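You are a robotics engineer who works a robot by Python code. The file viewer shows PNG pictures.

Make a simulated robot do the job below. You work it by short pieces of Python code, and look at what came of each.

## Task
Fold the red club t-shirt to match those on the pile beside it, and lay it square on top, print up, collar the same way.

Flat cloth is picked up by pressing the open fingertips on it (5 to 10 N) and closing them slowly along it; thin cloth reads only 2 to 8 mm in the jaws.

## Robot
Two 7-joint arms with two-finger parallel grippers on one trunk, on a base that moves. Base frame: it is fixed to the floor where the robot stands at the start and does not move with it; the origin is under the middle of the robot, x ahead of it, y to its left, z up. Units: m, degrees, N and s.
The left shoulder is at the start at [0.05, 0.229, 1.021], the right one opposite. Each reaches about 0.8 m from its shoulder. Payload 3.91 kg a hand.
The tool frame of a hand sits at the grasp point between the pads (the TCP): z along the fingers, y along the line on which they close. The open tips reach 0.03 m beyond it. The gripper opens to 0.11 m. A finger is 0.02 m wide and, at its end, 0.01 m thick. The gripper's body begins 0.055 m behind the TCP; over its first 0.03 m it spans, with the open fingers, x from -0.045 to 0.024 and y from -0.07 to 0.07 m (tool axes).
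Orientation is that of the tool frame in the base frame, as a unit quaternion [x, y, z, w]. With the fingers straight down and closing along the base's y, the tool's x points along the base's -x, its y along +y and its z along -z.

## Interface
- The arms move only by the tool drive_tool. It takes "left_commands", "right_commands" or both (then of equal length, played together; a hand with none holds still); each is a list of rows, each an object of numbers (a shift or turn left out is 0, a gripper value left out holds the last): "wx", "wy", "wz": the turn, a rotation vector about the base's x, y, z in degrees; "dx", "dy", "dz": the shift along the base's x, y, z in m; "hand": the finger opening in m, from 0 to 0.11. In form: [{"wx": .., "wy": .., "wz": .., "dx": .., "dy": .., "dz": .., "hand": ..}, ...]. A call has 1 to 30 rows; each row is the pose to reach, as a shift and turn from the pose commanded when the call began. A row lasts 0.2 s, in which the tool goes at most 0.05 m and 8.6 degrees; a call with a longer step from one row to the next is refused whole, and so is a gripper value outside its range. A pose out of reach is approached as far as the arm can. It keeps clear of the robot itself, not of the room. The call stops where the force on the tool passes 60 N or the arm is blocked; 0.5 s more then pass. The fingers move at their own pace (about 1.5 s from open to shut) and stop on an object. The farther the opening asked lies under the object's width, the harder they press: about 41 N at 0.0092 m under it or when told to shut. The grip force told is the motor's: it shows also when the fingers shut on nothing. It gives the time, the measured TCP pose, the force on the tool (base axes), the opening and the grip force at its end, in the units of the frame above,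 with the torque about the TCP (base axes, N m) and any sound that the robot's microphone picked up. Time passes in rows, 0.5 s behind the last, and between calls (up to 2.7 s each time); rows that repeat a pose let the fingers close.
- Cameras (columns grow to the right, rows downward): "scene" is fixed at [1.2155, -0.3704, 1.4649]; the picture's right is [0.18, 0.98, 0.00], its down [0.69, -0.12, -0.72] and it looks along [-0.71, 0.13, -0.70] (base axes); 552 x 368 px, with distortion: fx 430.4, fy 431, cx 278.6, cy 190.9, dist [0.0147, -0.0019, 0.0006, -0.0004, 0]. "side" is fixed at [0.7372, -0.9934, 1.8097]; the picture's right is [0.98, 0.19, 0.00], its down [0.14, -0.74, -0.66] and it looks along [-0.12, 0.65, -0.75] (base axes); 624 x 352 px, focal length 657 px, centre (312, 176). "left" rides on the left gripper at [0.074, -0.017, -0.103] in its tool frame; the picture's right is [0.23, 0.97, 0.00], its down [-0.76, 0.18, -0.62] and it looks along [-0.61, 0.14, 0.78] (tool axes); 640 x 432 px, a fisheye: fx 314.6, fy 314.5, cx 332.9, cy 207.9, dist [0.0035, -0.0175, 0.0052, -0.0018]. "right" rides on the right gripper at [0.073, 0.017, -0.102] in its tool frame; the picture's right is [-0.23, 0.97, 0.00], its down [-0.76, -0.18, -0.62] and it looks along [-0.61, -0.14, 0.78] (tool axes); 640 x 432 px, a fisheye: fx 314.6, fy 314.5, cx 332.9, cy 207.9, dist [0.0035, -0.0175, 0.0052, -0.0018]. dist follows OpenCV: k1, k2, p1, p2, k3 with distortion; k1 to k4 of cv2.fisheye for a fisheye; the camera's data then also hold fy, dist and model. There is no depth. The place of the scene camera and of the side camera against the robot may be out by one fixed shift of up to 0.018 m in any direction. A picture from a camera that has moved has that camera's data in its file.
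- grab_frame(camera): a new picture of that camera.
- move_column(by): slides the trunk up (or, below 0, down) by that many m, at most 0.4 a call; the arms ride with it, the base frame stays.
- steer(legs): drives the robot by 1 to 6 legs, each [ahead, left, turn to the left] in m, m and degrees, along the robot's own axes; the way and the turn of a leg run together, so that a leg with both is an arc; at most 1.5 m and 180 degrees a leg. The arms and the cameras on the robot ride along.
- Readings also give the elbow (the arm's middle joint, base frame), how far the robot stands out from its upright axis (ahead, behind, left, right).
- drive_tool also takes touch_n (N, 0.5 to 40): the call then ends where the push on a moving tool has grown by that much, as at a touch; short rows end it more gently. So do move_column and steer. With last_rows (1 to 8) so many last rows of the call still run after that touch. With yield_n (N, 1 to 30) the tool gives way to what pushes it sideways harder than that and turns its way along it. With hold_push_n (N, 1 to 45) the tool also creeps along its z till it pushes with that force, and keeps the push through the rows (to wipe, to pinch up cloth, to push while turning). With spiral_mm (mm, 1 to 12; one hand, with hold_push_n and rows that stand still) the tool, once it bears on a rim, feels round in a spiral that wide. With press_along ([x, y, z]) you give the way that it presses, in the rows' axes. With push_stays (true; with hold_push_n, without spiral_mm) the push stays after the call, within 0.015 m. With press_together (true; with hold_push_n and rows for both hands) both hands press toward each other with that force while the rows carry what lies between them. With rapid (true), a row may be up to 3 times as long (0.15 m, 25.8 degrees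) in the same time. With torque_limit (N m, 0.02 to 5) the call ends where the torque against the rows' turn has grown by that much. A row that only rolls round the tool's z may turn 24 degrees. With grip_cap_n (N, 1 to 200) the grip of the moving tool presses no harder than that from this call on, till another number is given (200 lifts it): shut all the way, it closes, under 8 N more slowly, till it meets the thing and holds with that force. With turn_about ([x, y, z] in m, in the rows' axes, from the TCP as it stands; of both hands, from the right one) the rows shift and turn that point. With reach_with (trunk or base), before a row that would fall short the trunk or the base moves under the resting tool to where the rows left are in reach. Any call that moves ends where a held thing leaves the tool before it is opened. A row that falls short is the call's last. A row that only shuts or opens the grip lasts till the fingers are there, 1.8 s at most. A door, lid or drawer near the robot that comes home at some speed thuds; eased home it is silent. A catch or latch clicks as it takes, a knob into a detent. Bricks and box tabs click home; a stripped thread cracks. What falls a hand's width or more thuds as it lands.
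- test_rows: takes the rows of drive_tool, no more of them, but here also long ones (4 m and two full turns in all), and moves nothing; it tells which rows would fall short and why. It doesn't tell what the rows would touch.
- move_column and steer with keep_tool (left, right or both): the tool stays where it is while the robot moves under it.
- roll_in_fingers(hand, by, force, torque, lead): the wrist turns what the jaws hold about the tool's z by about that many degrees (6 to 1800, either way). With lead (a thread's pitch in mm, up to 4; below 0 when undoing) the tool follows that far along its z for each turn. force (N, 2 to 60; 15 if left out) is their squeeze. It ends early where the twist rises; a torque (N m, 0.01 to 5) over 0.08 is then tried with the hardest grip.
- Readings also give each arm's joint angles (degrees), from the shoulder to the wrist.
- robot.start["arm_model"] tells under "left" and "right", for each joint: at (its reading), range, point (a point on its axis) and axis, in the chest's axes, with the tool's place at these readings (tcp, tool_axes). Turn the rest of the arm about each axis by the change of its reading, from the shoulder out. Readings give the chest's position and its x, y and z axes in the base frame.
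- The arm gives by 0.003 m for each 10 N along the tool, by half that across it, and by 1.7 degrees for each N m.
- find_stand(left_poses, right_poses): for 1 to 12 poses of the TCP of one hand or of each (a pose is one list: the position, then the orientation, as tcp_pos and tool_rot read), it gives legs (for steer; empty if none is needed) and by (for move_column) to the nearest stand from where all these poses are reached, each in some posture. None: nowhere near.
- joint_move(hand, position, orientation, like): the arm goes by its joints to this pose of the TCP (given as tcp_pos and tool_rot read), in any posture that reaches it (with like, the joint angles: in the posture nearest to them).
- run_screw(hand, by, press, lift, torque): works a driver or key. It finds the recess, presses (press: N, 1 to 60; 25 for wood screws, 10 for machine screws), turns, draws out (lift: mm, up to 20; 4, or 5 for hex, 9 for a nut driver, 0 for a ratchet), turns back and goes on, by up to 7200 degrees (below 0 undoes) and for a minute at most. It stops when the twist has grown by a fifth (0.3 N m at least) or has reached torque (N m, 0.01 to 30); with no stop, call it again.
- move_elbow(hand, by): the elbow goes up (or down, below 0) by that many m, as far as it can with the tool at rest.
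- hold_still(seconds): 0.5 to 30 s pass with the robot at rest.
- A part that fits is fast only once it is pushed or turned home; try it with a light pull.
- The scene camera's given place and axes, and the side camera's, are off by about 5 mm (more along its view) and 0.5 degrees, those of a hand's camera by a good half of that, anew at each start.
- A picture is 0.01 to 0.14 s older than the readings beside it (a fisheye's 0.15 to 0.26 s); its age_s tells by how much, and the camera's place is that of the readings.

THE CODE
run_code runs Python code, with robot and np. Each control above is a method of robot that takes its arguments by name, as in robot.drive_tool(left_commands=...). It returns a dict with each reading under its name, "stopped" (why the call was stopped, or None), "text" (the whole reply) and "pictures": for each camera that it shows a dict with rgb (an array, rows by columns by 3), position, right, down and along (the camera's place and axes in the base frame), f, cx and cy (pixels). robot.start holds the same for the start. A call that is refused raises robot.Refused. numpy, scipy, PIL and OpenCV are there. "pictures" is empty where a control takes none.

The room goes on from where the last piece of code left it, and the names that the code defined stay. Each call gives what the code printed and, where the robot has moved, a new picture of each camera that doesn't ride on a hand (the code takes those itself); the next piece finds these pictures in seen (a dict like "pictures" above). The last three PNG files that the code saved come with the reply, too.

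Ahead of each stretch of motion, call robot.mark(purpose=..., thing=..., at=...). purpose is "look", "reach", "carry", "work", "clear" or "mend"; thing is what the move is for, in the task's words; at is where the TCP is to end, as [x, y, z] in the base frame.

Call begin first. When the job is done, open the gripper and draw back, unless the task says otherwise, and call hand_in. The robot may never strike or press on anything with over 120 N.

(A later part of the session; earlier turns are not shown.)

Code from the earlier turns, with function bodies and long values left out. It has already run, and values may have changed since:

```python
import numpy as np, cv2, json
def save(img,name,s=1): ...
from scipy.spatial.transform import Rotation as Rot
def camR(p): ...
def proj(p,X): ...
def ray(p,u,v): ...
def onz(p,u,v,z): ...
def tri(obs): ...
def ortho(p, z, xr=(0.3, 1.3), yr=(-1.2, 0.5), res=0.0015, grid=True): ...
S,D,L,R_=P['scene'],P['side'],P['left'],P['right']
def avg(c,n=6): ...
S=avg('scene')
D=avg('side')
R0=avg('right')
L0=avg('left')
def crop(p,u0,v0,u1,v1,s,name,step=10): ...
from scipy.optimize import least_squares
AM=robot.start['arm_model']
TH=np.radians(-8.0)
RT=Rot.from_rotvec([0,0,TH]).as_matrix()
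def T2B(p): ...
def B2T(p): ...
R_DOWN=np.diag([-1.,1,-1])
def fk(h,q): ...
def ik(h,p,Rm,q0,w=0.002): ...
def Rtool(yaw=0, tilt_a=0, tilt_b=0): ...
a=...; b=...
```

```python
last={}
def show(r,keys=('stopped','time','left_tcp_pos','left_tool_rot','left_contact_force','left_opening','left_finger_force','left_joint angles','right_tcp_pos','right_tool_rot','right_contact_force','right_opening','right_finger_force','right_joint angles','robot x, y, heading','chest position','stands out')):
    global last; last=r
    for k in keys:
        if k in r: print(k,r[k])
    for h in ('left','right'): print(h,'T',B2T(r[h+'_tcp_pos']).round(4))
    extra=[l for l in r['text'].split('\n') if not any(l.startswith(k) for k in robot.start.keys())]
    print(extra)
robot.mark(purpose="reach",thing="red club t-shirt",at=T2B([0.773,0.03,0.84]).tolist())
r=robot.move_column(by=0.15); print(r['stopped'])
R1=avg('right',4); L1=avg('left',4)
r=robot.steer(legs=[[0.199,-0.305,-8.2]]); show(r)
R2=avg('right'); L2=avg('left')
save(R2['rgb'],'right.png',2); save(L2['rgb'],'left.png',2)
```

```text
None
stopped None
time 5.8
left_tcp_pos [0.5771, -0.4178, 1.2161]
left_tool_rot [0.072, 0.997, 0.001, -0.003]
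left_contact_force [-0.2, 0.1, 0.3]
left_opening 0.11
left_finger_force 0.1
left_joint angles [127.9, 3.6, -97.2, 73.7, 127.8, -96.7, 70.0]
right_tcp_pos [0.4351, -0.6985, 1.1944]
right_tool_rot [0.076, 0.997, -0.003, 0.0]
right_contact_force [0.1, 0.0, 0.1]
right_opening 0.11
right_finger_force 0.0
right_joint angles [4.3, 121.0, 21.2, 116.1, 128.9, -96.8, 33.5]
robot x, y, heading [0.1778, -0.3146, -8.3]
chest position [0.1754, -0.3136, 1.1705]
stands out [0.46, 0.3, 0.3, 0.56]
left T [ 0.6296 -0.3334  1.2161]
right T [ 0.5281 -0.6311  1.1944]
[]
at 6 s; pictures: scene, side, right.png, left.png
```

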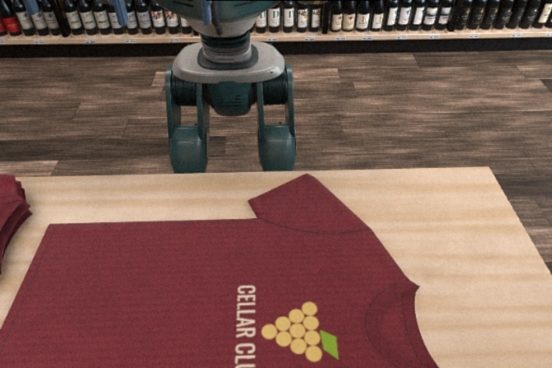

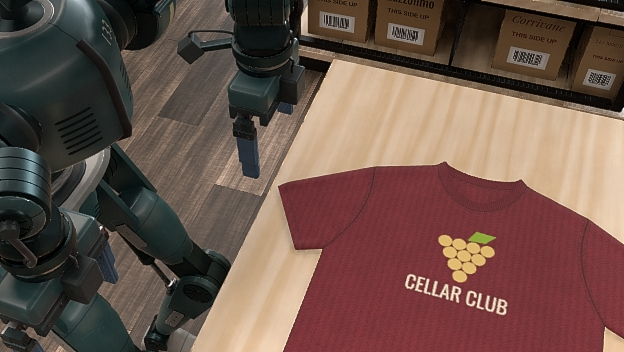

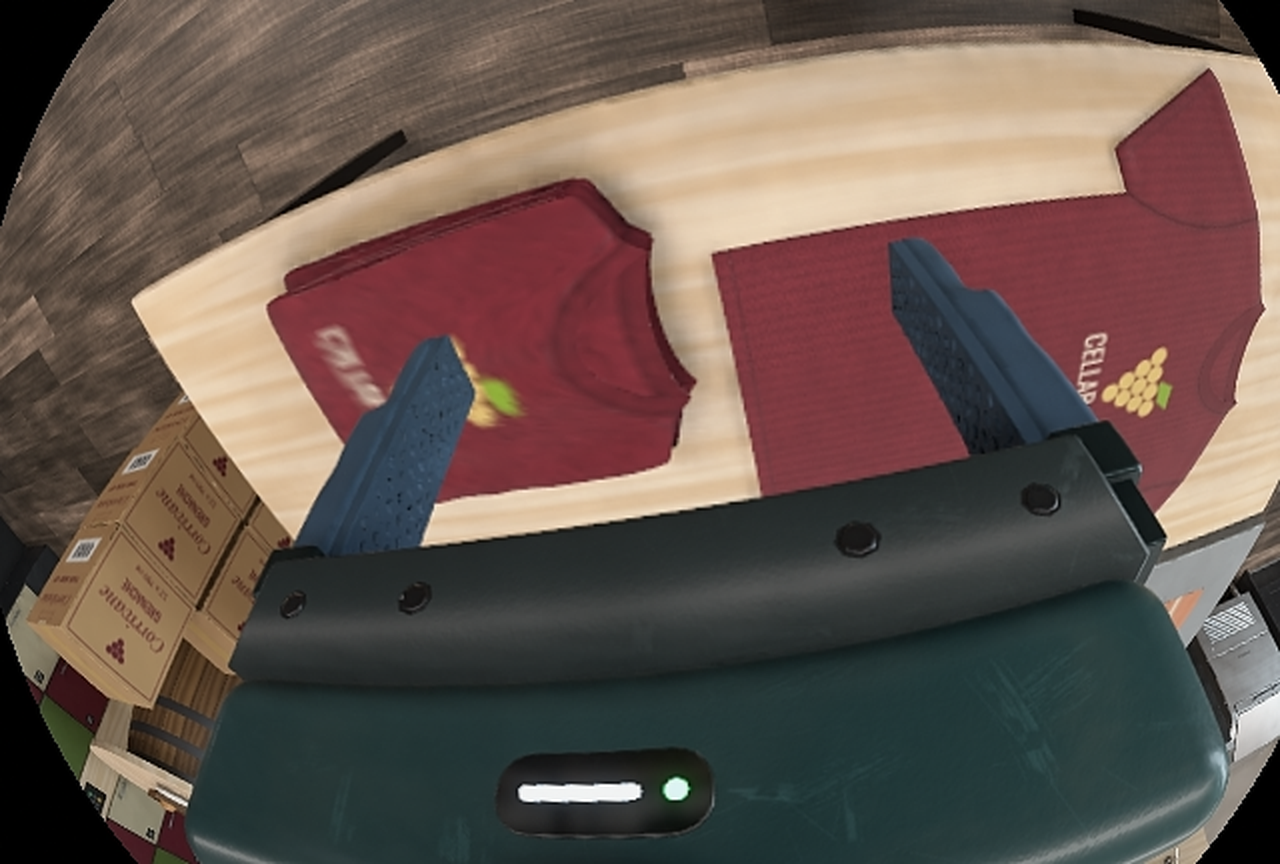

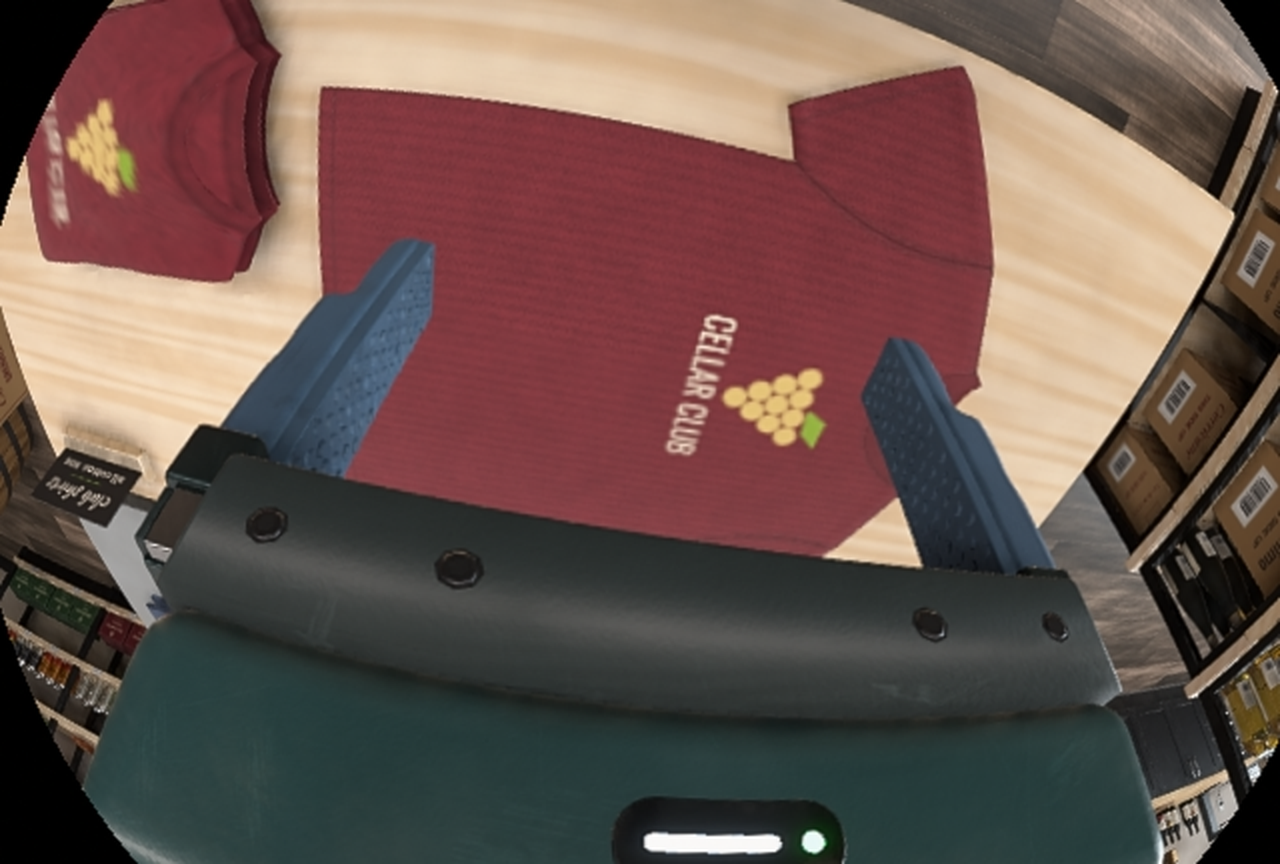

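```python
def h2(p,u,v): return (p,u/2-0.25,v/2-0.25)
def triT(obs):
    X,e=tri(obs); return B2T(X).round(4),e
print('hem',triT([h2(R2,713,254),h2(L2,322,87)]))
print('s1',triT([h2(R2,1116,150),h2(L2,789,104)]))
print('s1 4',triT([h2(R2,1116,150),h2(L2,789,104),h2(L0,258,301),h2(R0,780,487)]))
print('pit',triT([h2(R2,1126,193),h2(L2,795,161)]))
print('s2',triT([h2(R2,1211,68),h2(L2,964,66)]))
print('col',triT([h2(R2,1264,309),h2(L2,981,385)]))
print('grape',triT([h2(R2,1111,395),h2(L2,734,398)]))
print('leaf',triT([h2(R2,1165,396),h2(L2,813,430)]))
print('pile leaf',triT([h2(R2,502,397),h2(L2,127,170),(R0,106,304)]))
print('pile farsh',triT([h2(R2,668,462),h2(L2,231,280)]))
print('pile near crease',triT([h2(R2,268,305),(R0,27,254)]))
def orthoT(p,z,ar=(0.4,1.35),br=(-1.2,0.4),res=0.0015,grid=0.1):
    q=dict(p)
    for k in ('position','right','down','along'): q[k]=B2T(p[k])
    return ortho(q,z,ar,br,res)
save(orthoT(R2,0.80),'o1.png'); save(orthoT(L2,0.80),'o2.png')
save(R1['rgb'],'right.png',2)
```

```text
hem (array([ 0.6681, -0.625 ,  0.8113]), [array([ 0.3, -1.5]), array([-0.9,  1.2])])
s1 (array([ 0.623 , -0.2368,  0.812 ]), [array([ 0.9, -2.1]), array([-1.9,  1.9])])
s1 4 (array([ 0.6239, -0.2338,  0.807 ]), [array([ 0.5, -2.5]), array([-0.9,  2.4]), array([-1.3,  2.1]), array([-0.3, -2. ])])
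pit (array([ 0.6698, -0.2161,  0.8057]), [array([ 0.9, -2. ]), array([-1.8,  1.8])])
s2 (array([ 0.5405, -0.1039,  0.8105]), [array([ 0.9, -1.5]), array([-1.8,  1.3])])
col (array([0.8408, 0.0665, 0.804 ]), [array([ 0.9, -1.6]), array([-1.7,  1.3])])
grape (array([ 0.9146, -0.2001,  0.8124]), [array([ 0.6, -1.6]), array([-1.4,  1.5])])
leaf (array([ 0.9379, -0.1042,  0.8112]), [array([ 0.7, -1.7]), array([-1.5,  1.5])])
pile leaf (array([ 0.7363, -0.8336,  0.8569]), [array([-0.3, -0.9]), array([-0. ,  0.5]), array([0. , 0.3])])
pile farsh (array([ 0.8447, -0.7068,  0.8587]), [array([ 0.3, -1.1]), array([-0.7,  0.8])])
pile near crease (array([ 0.584 , -1.0187,  0.8545]), [array([-0.4, -0.3]), array([0.3, 0.2])])
at 6 s; pictures: o1.png, o2.png, right.png
```

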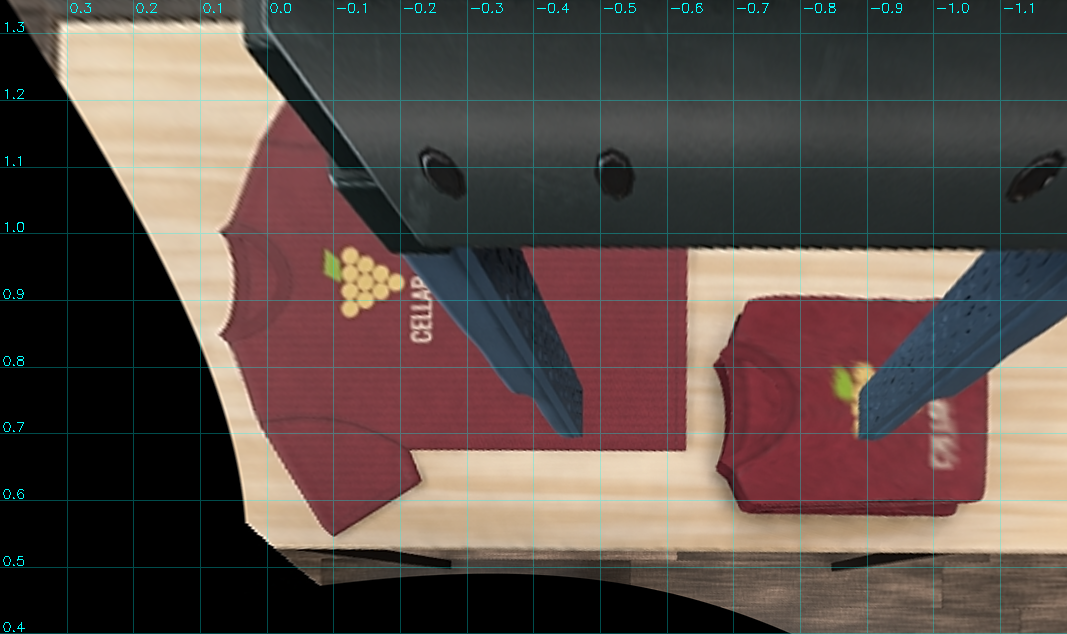

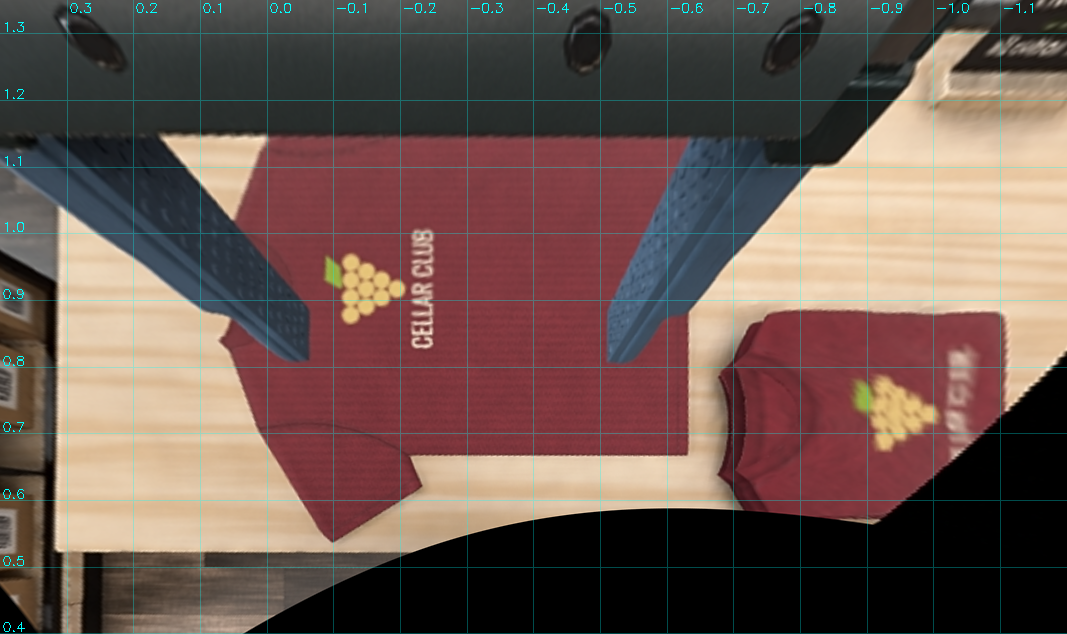

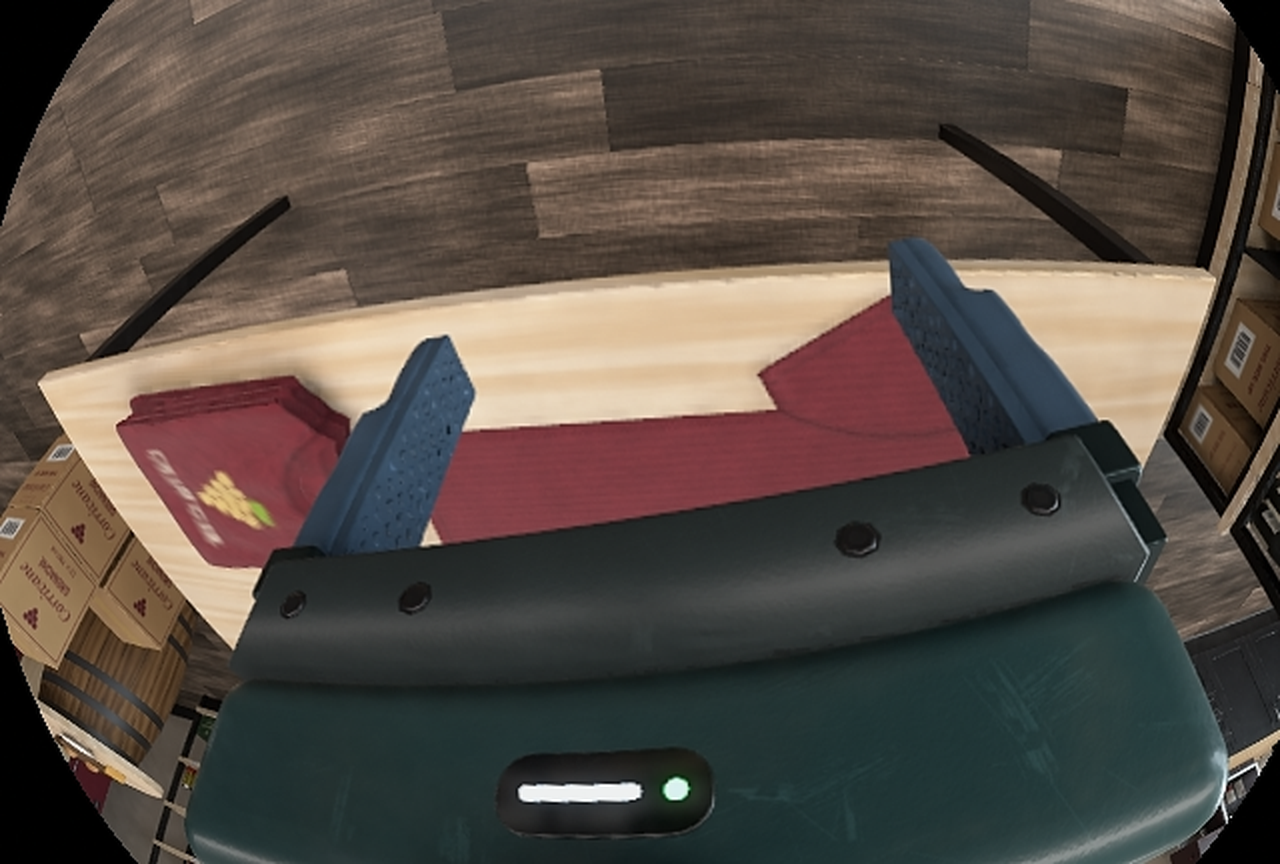

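```python
ims=[orthoT(p,0.857,(0.5,0.95),(-1.1,-0.6),0.0008) for p in (R2,L2,R1,R0)]
save(np.vstack([np.hstack(ims[:2]),np.hstack(ims[2:])]),'o1.png')
save(np.hstack([orthoT(p,0.805,(0.5,1.2),(-0.7,0.15),0.0012) for p in (L2,D)]),'o2.png')
```

```text
at 6 s; pictures: o1.png, o2.png
```

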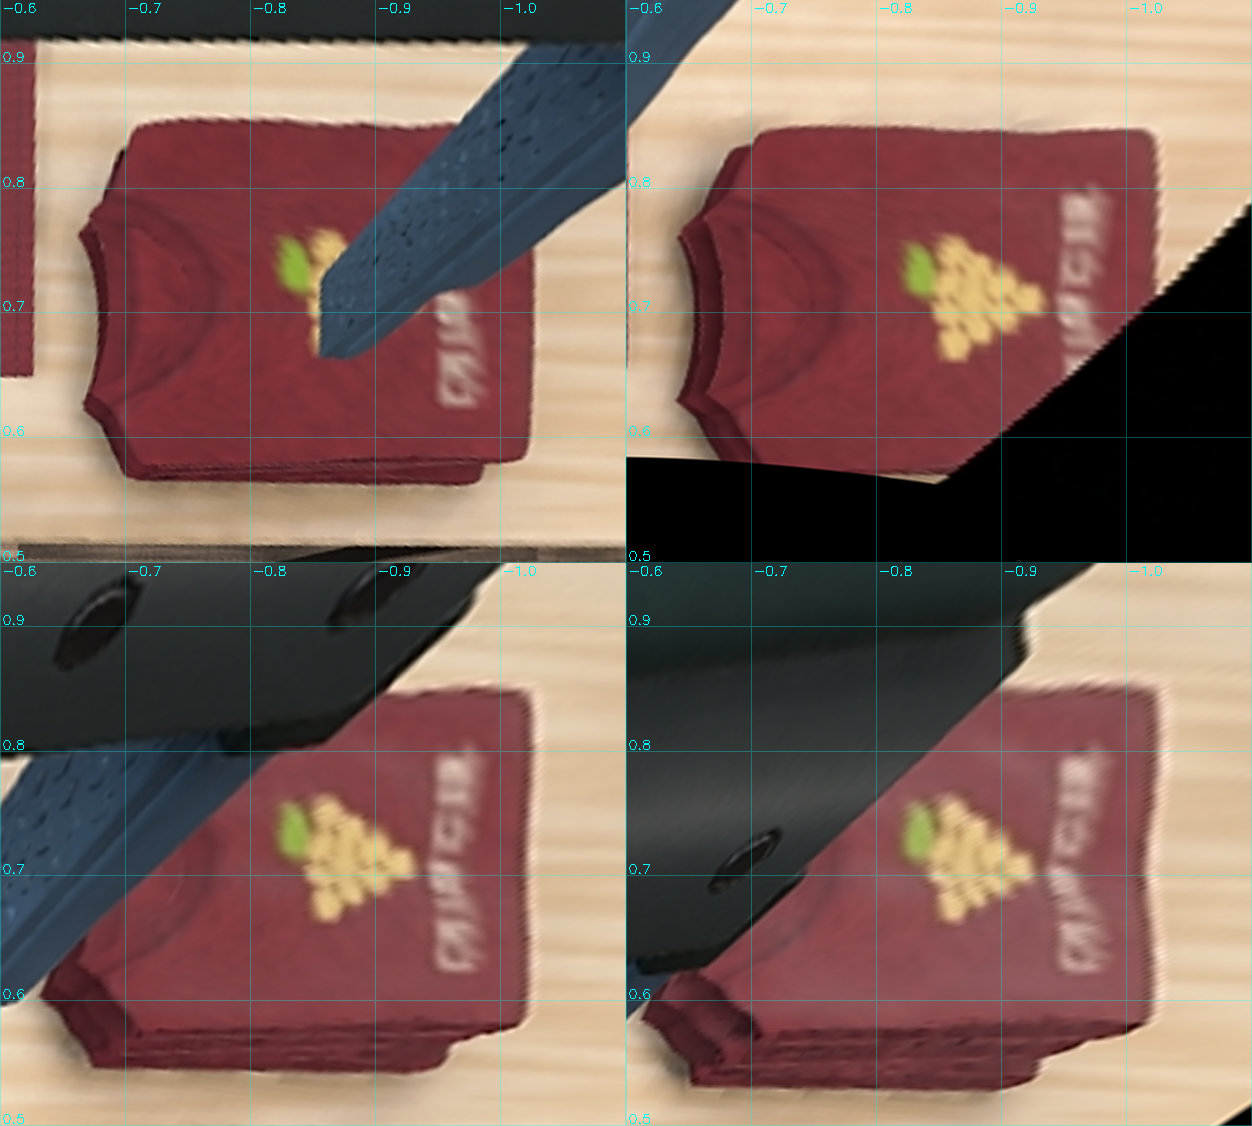

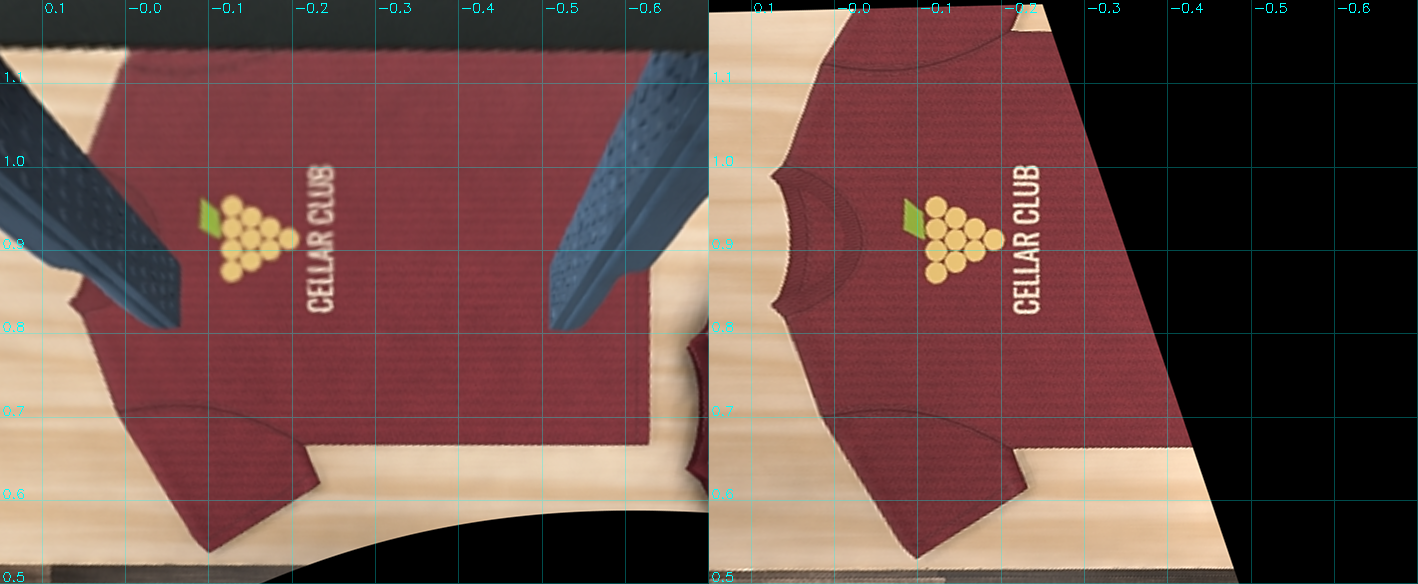

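```python
from scipy.spatial.transform import Slerp
from scipy.interpolate import PchipInterpolator
def cur(h,r=None):
    r=r or last
    return B2T(r[h+'_tcp_pos']), RT.T@Rot.from_quat(r[h+'_tool_rot']).as_matrix()
def mkrows(h,poses,start=None):
    p0,R0_=start or cur(h); rows=[]
    for p,Rm,g in poses:
        d=T2B(np.asarray(p)-p0); w=np.degrees(T2B(Rot.from_matrix(Rm@R0_.T).as_rotvec()))
        row=dict(dx=float(d[0]),dy=float(d[1]),dz=float(d[2]),wx=float(w[0]),wy=float(w[1]),wz=float(w[2]))
        if g is not None: row['hand']=float(g)
        rows.append(row)
    return rows
def ease(n,k=0.25):
    t=np.linspace(0,1,2001); v=np.minimum(1,np.minimum(t,1-t)/k+0.05); s=np.cumsum(v); s=(s-s[0])/(s[-1]-s[0])
    return np.interp(np.arange(1,n+1)/n,t,s)
def bez(pts,s):
    pts=[np.asarray(p,float) for p in pts]
    while len(pts)>1: pts=[a*(1-s)+b*s for a,b in zip(pts[:-1],pts[1:])]
    return pts[0]
def path(h,pts,R1_,n,g0=None,g1=None,rot_end=0.9,start=None):
    p0,R0_=start or cur(h); sl=Slerp([0,1],Rot.from_matrix([R0_,R1_])); out=[]
    ss=np.linspace(0,1,200); c=np.array([bez([p0]+list(pts),s) for s in ss]); al=np.r_[0,np.cumsum(np.linalg.norm(np.diff(c,axis=0),axis=1))]+ss*1e-9; al/=al[-1]
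    for s in ease(n):
        g=None if g1 is None else (g1 if g0 is None else g0+(g1-g0)*min(1,s/0.8))
        out.append((bez([p0]+list(pts),np.interp(s,al,ss)),sl(min(1,s/rot_end)).as_matrix(),g))
    return out
def maxstep(rows):
    P_=np.array([[0,0,0]]+[[r['dx'],r['dy'],r['dz']] for r in rows]); W=Rot.from_rotvec(np.radians([[0,0,0]]+[[r['wx'],r['wy'],r['wz']] for r in rows]))
    return np.linalg.norm(np.diff(P_,axis=0),axis=1).max().round(4), np.degrees((W[1:]*W[:-1].inv()).magnitude()).max().round(2)
AF=0.776; BL=0.003; BR=-0.607
lp=path('left',[[AF,BL,1.05],[AF,BL,0.875]],Rtool(-90),18,0.11,0.06)
rp=path('right',[[AF,BR,1.08],[AF,BR,0.875]],Rtool(90),18,0.11,0.06)
lr,rr=mkrows('left',lp),mkrows('right',rp); print(maxstep(lr),maxstep(rr))
t=robot.test_rows(left_commands=lr,right_commands=rr); print(t['text'])
rp2=rp+[([AF,BR,0.83],Rtool(90),None),([0.74,BR,1.1],Rtool(90,20),None),([0.66,BR+0.06,1.38],Rtool(90,35),None),([0.88,BR+0.06,1.12],Rtool(90,35),None),([0.62,BR+0.06,0.85],Rtool(90,35),None)]
lp2=lp+[([AF,BL,0.83],Rtool(-90),None),([0.74,BL,1.1],Rtool(-90,20),None),([0.66,BL+0.06,1.38],Rtool(-90,35),None),([0.88,BL+0.06,1.12],Rtool(-90,35),None),([0.62,BL+0.06,0.85],Rtool(-90,35),None)]
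t=robot.test_rows(left_commands=mkrows('left',lp2),right_commands=mkrows('right',rp2)); print(t['text'])
```

```text
(np.float64(0.0377), np.float64(7.15)) (np.float64(0.0309), np.float64(7.23))
right hand would fall short: row 15, 16, 17, 18 (row 15: joint 1, 2 at its end (1 is at the shoulder); short by 0.018 m and 3.0 degrees; another posture of the arm reaches the last pose; with reach_with the robot looks for a place from which the rows are in reach)
right hand would fall short: row 15, 16, 17, 18, 19, 20 (row 15: joint 1, 2 at its end (1 is at the shoulder); short by 0.018 m and 3.0 degrees; another posture of the arm reaches the last pose; with reach_with the robot looks for a place from which the rows are in reach)
at 6 s; pictures: scene, side
```

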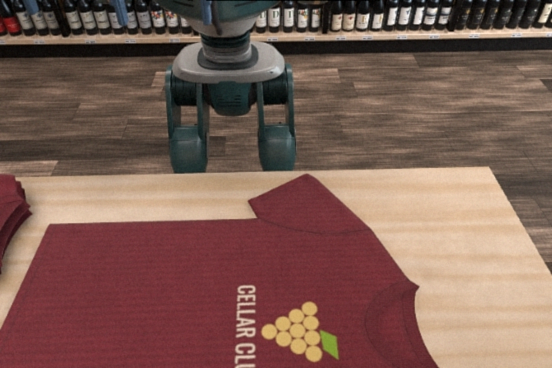

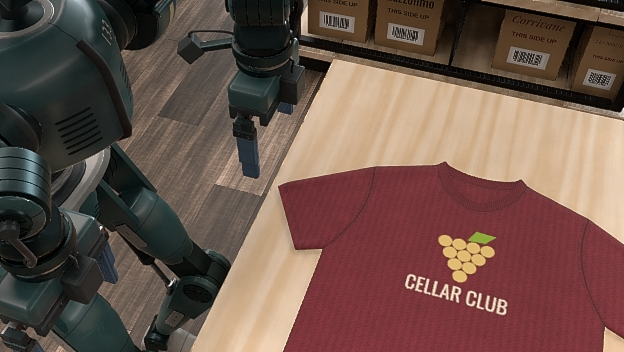

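```python
def chestT(r=None):
    r=r or last
    return B2T(r['chest position']), RT.T@np.array(r['chest axes']).T
def ikT(h,p,Rm,q0,ch=None):
    c,C=ch or chestT(); return ik(h,C.T@(np.asarray(p)-c),C.T@Rm,np.asarray(q0,float))
def fkT(h,q,ch=None):
    c,C=ch or chestT(); p,Rm,pts=fk(h,q); return c+C@p,C@Rm,[c+C@x for x in pts]
q0=np.array(last['right_joint angles']); print(fkT('right',q0)[0],cur('right')[0])
for tgt,yaw in (([AF,BR,1.0],90),([0.75,BR,1.05],70)):
    q1,e,er=ikT('right',tgt,Rtool(yaw),[100,45,-112,80,100,-75,-60]); print(q1.round(0),e,er)
    for s in np.linspace(0,1,9):
        p,Rm,pts=fkT('right',q0+(q1-q0)*s); print('  ',p.round(3),Rm[:,2].round(2),pts[3].round(2))
```

```text
[ 0.52762178 -0.63098358  1.19448026] [ 0.52807805 -0.63114803  1.1944    ]
[ 104.   43. -111.   71.  103.  -83.  -65.] 1.8431519890667542e-06 0.0007742579891015385
   [ 0.528 -0.631  1.194] [-0.   -0.01 -1.  ] [ 0.27 -0.78  1.34]
   [ 0.541 -0.683  1.173] [ 0.07  0.18 -0.98] [ 0.25 -0.8   1.29]
   [ 0.56  -0.714  1.133] [ 0.11  0.33 -0.94] [ 0.25 -0.82  1.23]
   [ 0.589 -0.717  1.084] [ 0.11  0.45 -0.88] [ 0.28 -0.83  1.18]
   [ 0.626 -0.696  1.038] [ 0.07  0.52 -0.85] [ 0.32 -0.82  1.15]
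   [ 0.665 -0.66   1.003] [ 0.01  0.51 -0.86] [ 0.37 -0.81  1.14]
   [ 0.702 -0.624  0.982] [-0.05  0.43 -0.9 ] [ 0.42 -0.78  1.14]
   [ 0.738 -0.603  0.978] [-0.06  0.25 -0.97] [ 0.47 -0.75  1.17]
   [ 0.776 -0.607  1.   ] [ 0.  0. -1.] [ 0.5  -0.72  1.22]
[ 111.   47. -111.   79.  105.  -88.  -42.] 1.7688046491349228e-06 0.0006762710085467724
   [ 0.528 -0.631  1.194] [-0.   -0.01 -1.  ] [ 0.27 -0.78  1.34]
   [ 0.536 -0.68   1.176] [ 0.06  0.16 -0.98] [ 0.25 -0.8   1.29]
   [ 0.551 -0.708  1.141] [ 0.1   0.31 -0.94] [ 0.25 -0.82  1.24]
   [ 0.578 -0.711  1.1  ] [ 0.1   0.43 -0.9 ] [ 0.27 -0.83  1.19]
   [ 0.613 -0.69   1.063] [ 0.06  0.5  -0.86] [ 0.31 -0.82  1.16]
   [ 0.65  -0.656  1.036] [ 0.    0.49 -0.87] [ 0.36 -0.81  1.15]
   [ 0.685 -0.622  1.024] [-0.05  0.41 -0.91] [ 0.41 -0.79  1.16]
   [ 0.718 -0.603  1.026] [-0.05  0.24 -0.97] [ 0.45 -0.76  1.19]
   [ 0.75  -0.607  1.05 ] [-0.  0. -1.] [ 0.48 -0.73  1.24]
at 6 s; pictures: none, as the robot has not moved
```

```python
def quatB(RmT): return Rot.from_matrix(RT@RmT).as_quat().tolist()
robot.mark(purpose="reach",thing="red club t-shirt, hem at the near fold line",at=T2B([AF,BR,0.835]).tolist())
r=robot.joint_move(hand='right',position=T2B([0.765,BR,1.01]).tolist(),orientation=quatB(Rtool(90)),like=[104,43,-111,71,103,-83,-65]); show(r)
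R3=avg('right',3)
lp=path('left',[[AF,BL,1.05],[AF,BL,0.865]],Rtool(-90),17,0.11,0.06)
rp=path('right',[[AF,BR,0.95],[AF,BR,0.865]],Rtool(90),17,0.11,0.06)
lr,rr=mkrows('left',lp),mkrows('right',rp); print(maxstep(lr),maxstep(rr))
t=robot.test_rows(left_commands=lr,right_commands=rr); print(t['text'])
if 'short' not in t['text'] or 'no row' in t['text']:
    robot.mark(purpose="reach",thing="red club t-shirt, shoulder and hem at the near fold line",at=T2B([AF,BL,0.835]).tolist())
    r=robot.drive_tool(left_commands=lr,right_commands=rr); show(r)
R4=avg('right',3); L4=avg('left',3)
save(R3['rgb'],'r3.png',1.5); save(R4['rgb'],'right.png',1.5); save(L4['rgb'],'left.png',1.5)
```

```text
stopped None
time 10.1
left_tcp_pos [0.5778, -0.4184, 1.216]
left_tool_rot [0.072, 0.997, 0.001, -0.003]
left_contact_force [0.0, 0.1, 0.1]
left_opening 0.11
left_finger_force 0.1
left_joint angles [128.5, 3.5, -98.0, 73.6, 128.6, -96.3, 69.6]
right_tcp_pos [0.6738, -0.7078, 1.0099]
right_tool_rot [-0.657, 0.754, 0.001, -0.002]
right_contact_force [0.2, 0.0, -0.1]
right_opening 0.11
right_finger_force 0.0
right_joint angles [107.6, 44.4, -114.0, 74.8, 105.2, -82.8, -63.8]
robot x, y, heading [0.178, -0.3149, -8.3]
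chest position [0.176, -0.3144, 1.1704]
stands out [0.62, 0.3, 0.3, 0.5]
left T [ 0.6304 -0.3339  1.216 ]
right T [ 0.7657 -0.6071  1.0099]
[]
(np.float64(0.0405), np.float64(7.57)) (np.float64(0.011), np.float64(0.02))
every row is in reach
stopped None
time 13.9
left_tcp_pos [0.7685, -0.1052, 0.8651]
left_tool_rot [0.756, 0.655, 0.0, 0.001]
left_contact_force [-0.2, 0.0, 0.3]
left_opening 0.0594
left_finger_force 0.0
left_joint angles [87.3, 40.4, -108.0, 70.1, 95.0, -70.6, -60.6]
right_tcp_pos [0.6832, -0.7088, 0.8652]
right_tool_rot [-0.656, 0.755, -0.002, 0.0]
right_contact_force [0.0, -0.1, 0.0]
right_opening 0.0588
right_finger_force 0.1
right_joint angles [91.4, 40.3, -116.0, 67.8, 100.8, -67.2, -65.2]
robot x, y, heading [0.178, -0.3149, -8.3]
chest position [0.1758, -0.3145, 1.17]
stands out [0.62, 0.3, 0.48, 0.48]
left T [0.7757 0.0028 0.8651]
right T [ 0.7752 -0.6068  0.8652]
["left joints allow a turn about the tool's z of: [110.0, -230.0]", "right joints allow a turn about the tool's z of: [240.0, -100.0]"]
at 14 s; pictures: scene, side, r3.png, right.png, left.png
```

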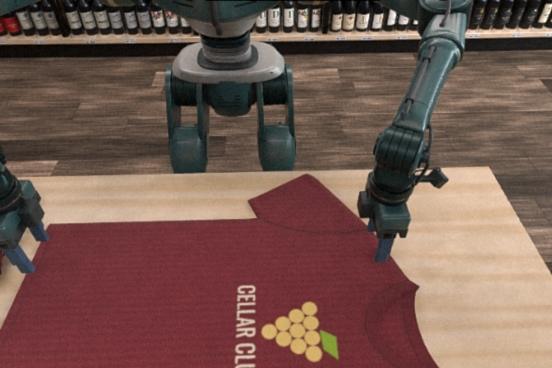

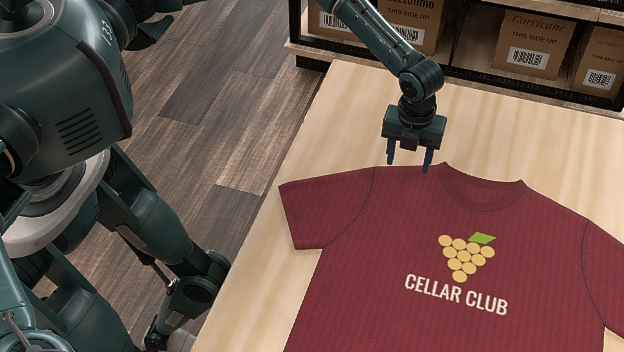

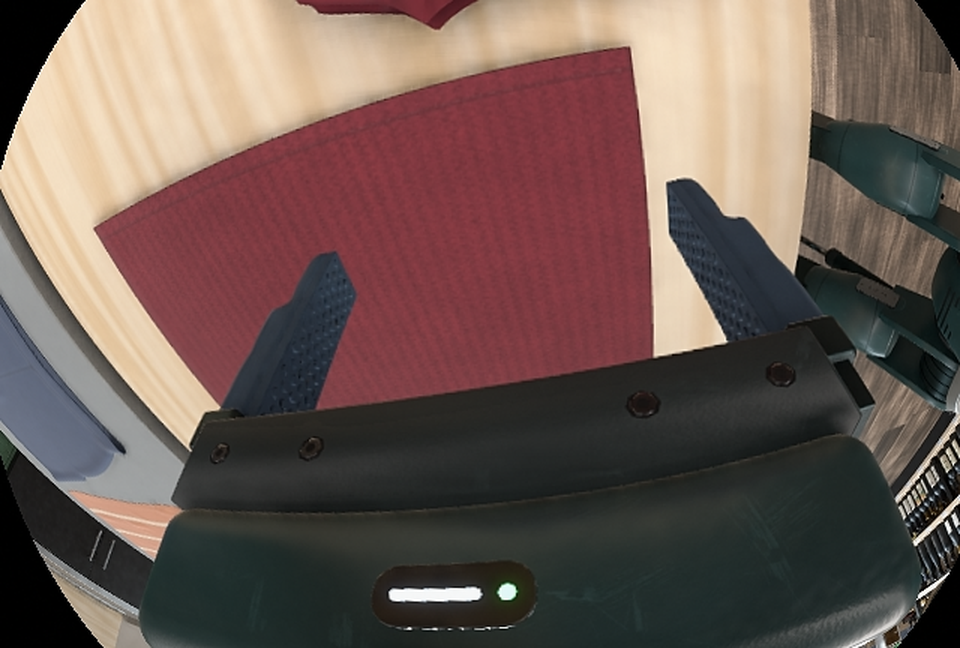

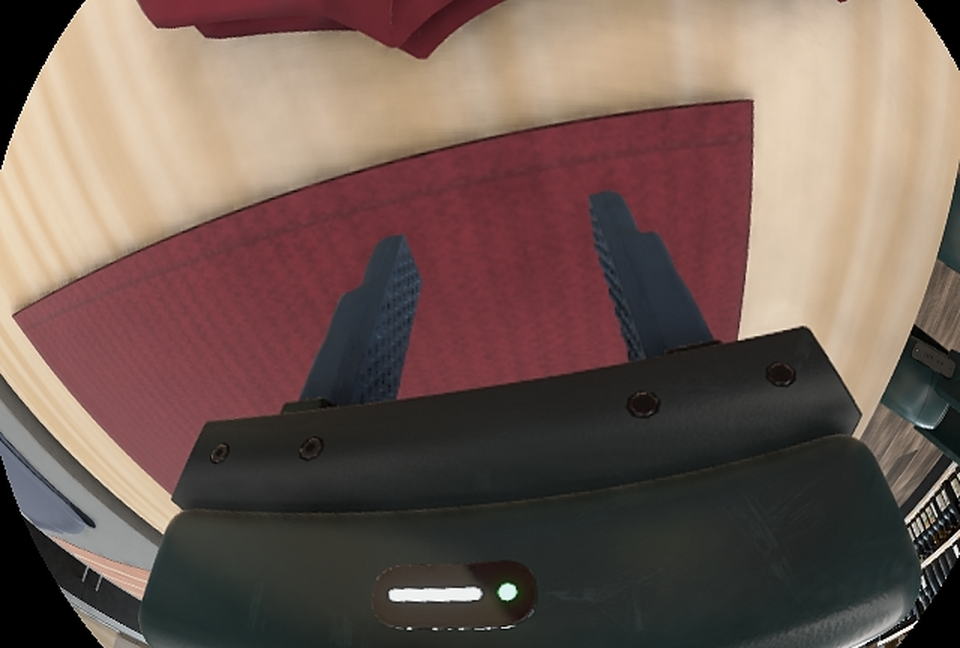

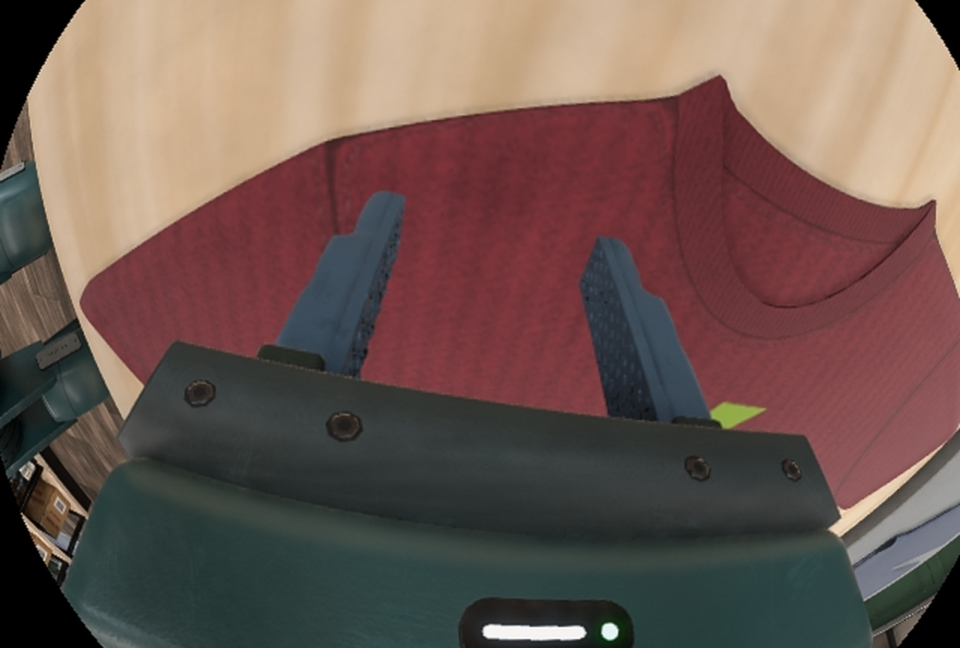

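```python
def markT(im,pts,ar,br,res,col=(0,255,0)):
    for a,b in pts: cv2.circle(im,(int((br[1]-b)/res),int((ar[1]-a)/res)),4,col,1)
    return im
def h15(p,u,v): return (p,(u+.5)/1.5-.5,(v+.5)/1.5-.5)
print('hem near',triT([h15(R3,630,46),h15(R4,753,100)]),triT([h15(R3,630,46),h15(R4,753,100),h2(R2,713,254)]))
print('hem far',triT([h15(R3,94,228),h15(R4,13,316)]))
print('col',triT([h15(L4,721,75),h2(L2,981,385)]))
a=markT(orthoT(L4,0.805,(0.5,1.2),(-0.2,0.15),0.0008),[(AF-.035,BL),(AF+.035,BL)],(0.5,1.2),(-0.2,0.15),0.0008)
b=markT(orthoT(R4,0.805,(0.5,1.2),(-0.75,-0.4),0.0008),[(AF-.035,BR),(AF+.035,BR)],(0.5,1.2),(-0.75,-0.4),0.0008)
c=markT(orthoT(R3,0.805,(0.5,1.2),(-0.75,-0.4),0.0008),[(AF-.035,BR),(AF+.035,BR)],(0.5,1.2),(-0.75,-0.4),0.0008)
save(np.hstack([a,b,c]),'o1.png')
crop(R4,380,40,540,140,7,'c1.png')
```

```text
hem near (array([ 0.6754, -0.6316,  0.8098]), [array([-0.3,  1. ]), array([ 0.7, -1.7])]) (array([ 0.6734, -0.6289,  0.8039]), [array([0.5, 2.6]), array([-0.9, -0.2]), array([-1.6, -0. ])])
hem far (array([ 1.1751, -0.6274,  0.7921]), [array([0.2, 0.1]), array([-0.3, -0.1])])
col (array([0.8413, 0.0728, 0.8007]), [array([-4.3, -1.8]), array([-0.2,  1.1])])
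at 14 s; pictures: o1.png, c1.png
```

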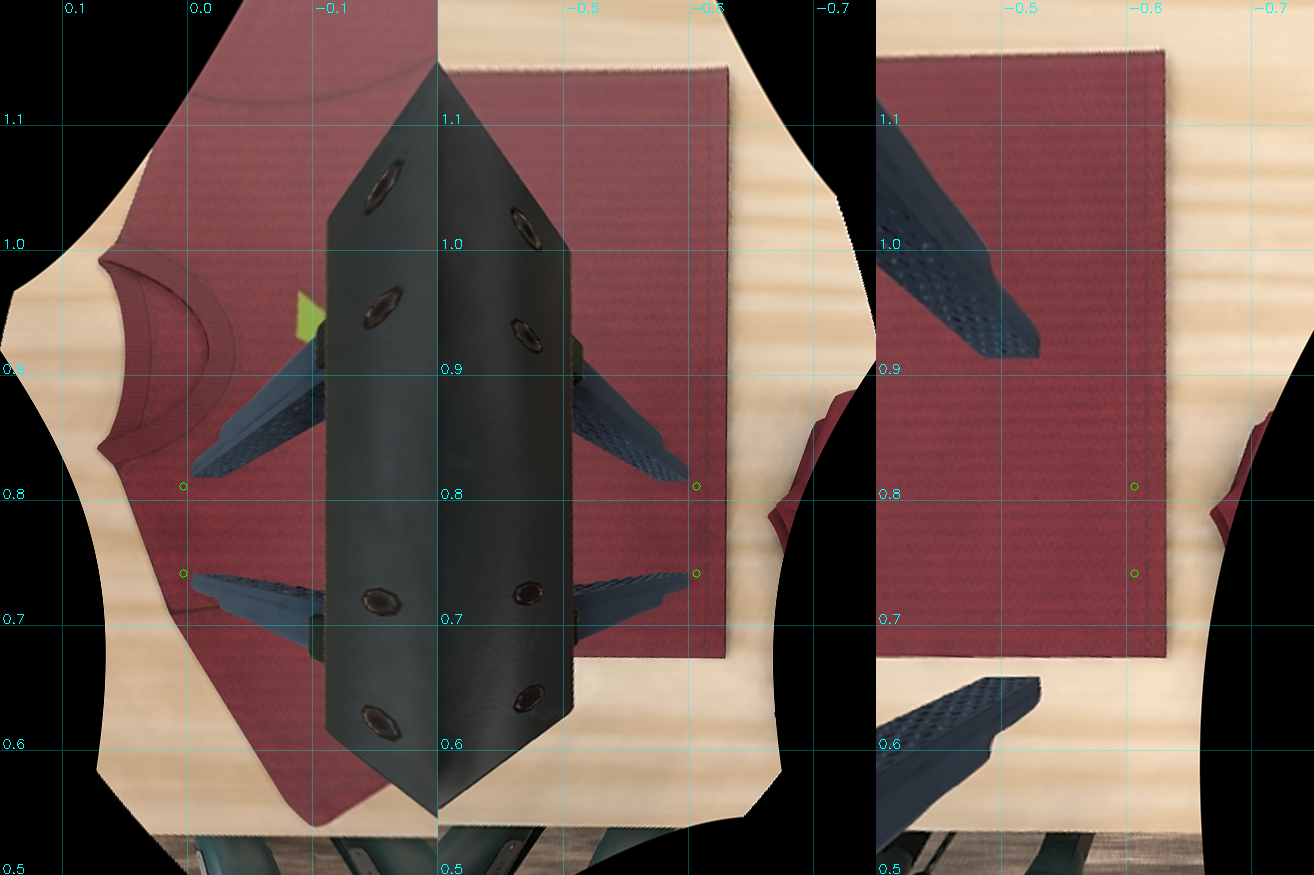

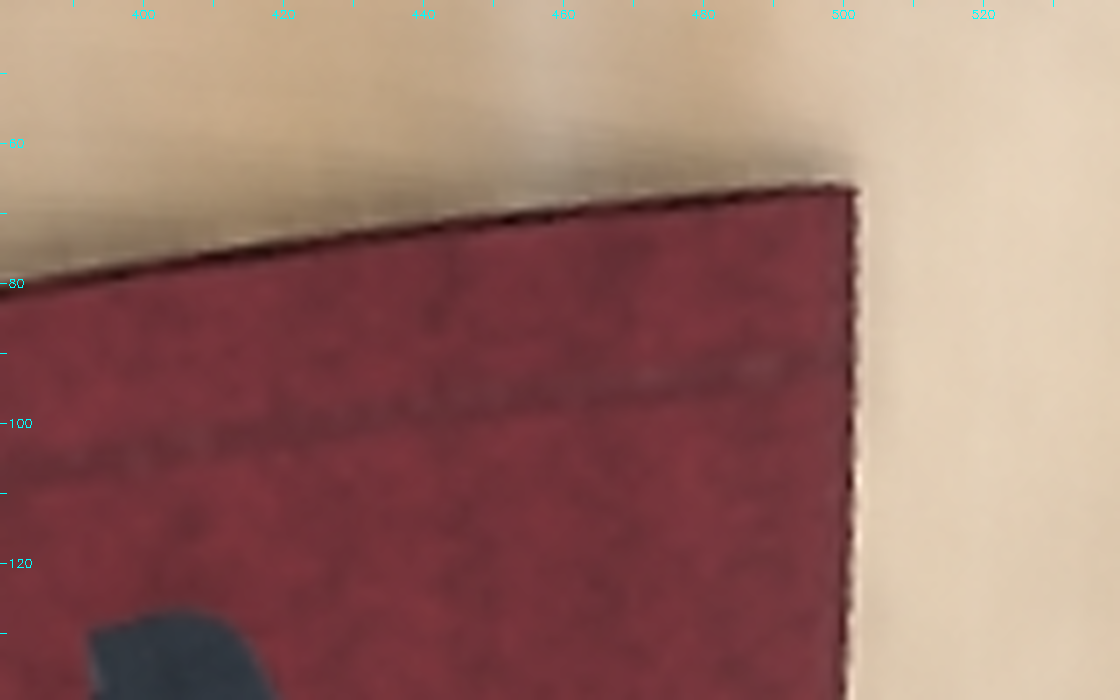

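```python
AF=0.778
def both(lp,rp,**kw):
    lr,rr=mkrows('left',lp),mkrows('right',rp)
    return robot.drive_tool(left_commands=lr,right_commands=rr,**kw)
zs=[0.857,0.849,0.843,0.839,0.836,0.833,0.830,0.827,0.824,0.821]
r=both([([AF,BL,z],Rtool(-90),None) for z in zs],[([AF,BR,z],Rtool(90),None) for z in zs],touch_n=3); show(r)
```

```text
stopped stopped in row 9 (left hand): the force on the tool changed by as much as was asked; the commanded pose now lies on the row's line, as far along as the tool got
time 16.5
left_tcp_pos [0.771, -0.1051, 0.8305]
left_tool_rot [0.756, 0.655, 0.0, 0.002]
left_contact_force [-0.5, -0.2, 1.6]
left_opening 0.0594
left_finger_force 0.0
left_joint angles [82.8, 38.2, -107.6, 65.8, 94.0, -67.4, -62.1]
right_tcp_pos [0.6859, -0.7098, 0.8313]
right_tool_rot [-0.656, 0.755, 0.0, 0.003]
right_contact_force [0.2, -0.2, 1.1]
right_opening 0.0588
right_finger_force 0.1
right_joint angles [87.0, 38.1, -116.2, 63.2, 101.5, -63.7, -67.4]
robot x, y, heading [0.178, -0.3149, -8.3]
chest position [0.1758, -0.3142, 1.171]
stands out [0.62, 0.3, 0.47, 0.48]
left T [0.7781 0.0032 0.8305]
right T [ 0.778  -0.6074  0.8313]
["left joints allow a turn about the tool's z of: [110.0, -230.0]", "right joints allow a turn about the tool's z of: [240.0, -100.0]"]
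at 16 s; pictures: scene, side
```

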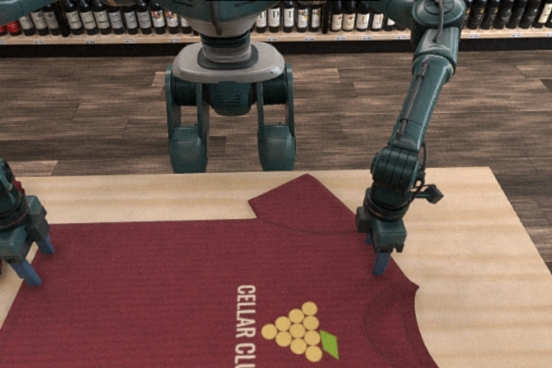

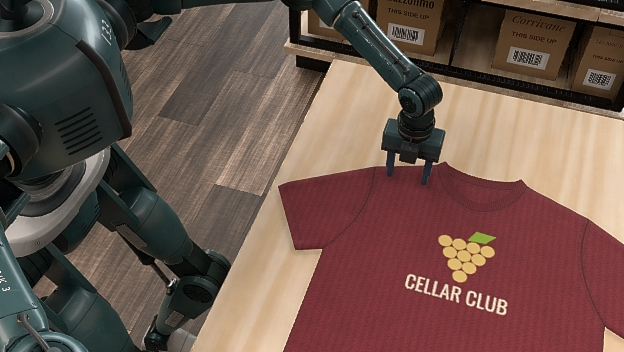

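```python
robot.mark(purpose="work",thing="red club t-shirt, pinch at the near fold line",at=T2B([AF,BL,0.83]).tolist())
rows=[dict(dz=0.0) for _ in range(4)]+[dict(hand=float(g)) for g in [0.054,0.048,0.042,0.036,0.030,0.024,0.018,0.012,0.006,0.0]]+[dict(hand=0.0)]*2
r=robot.drive_tool(left_commands=rows,right_commands=rows,hold_push_n=7); show(r)
R5=avg('right',3); L5=avg('left',3)
save(R5['rgb'],'right.png',1.5); save(L5['rgb'],'left.png',1.5)
```

```text
stopped None
time 25.1
left_tcp_pos [0.7711, -0.1054, 0.8298]
left_tool_rot [0.753, 0.658, 0.0, 0.001]
left_contact_force [-0.2, 0.0, 7.2]
left_opening 0.0067
left_finger_force 5.1
left_joint angles [82.5, 38.0, -107.2, 65.4, 93.7, -67.6, -61.7]
right_tcp_pos [0.6866, -0.709, 0.8307]
right_tool_rot [-0.653, 0.757, -0.001, 0.006]
right_contact_force [0.6, -0.1, 7.6]
right_opening 0.0036
right_finger_force 41.2
right_joint angles [86.5, 38.0, -115.6, 62.8, 101.1, -63.6, -67.1]
robot x, y, heading [0.1779, -0.3149, -8.3]
chest position [0.1748, -0.3142, 1.1711]
stands out [0.62, 0.3, 0.47, 0.47]
left T [0.7783 0.0029 0.8298]
right T [ 0.7786 -0.6065  0.8307]
['left_mean force: [-0.19, -0.13, 6.92]', 'right_mean force: [0.19, 0.19, 6.72]', "left joints allow a turn about the tool's z of: [110.0, -230.0]", "right joints allow a turn about the tool's z of: [240.0, -100.0]"]
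at 25 s; pictures: scene, side, right.png, left.png
```

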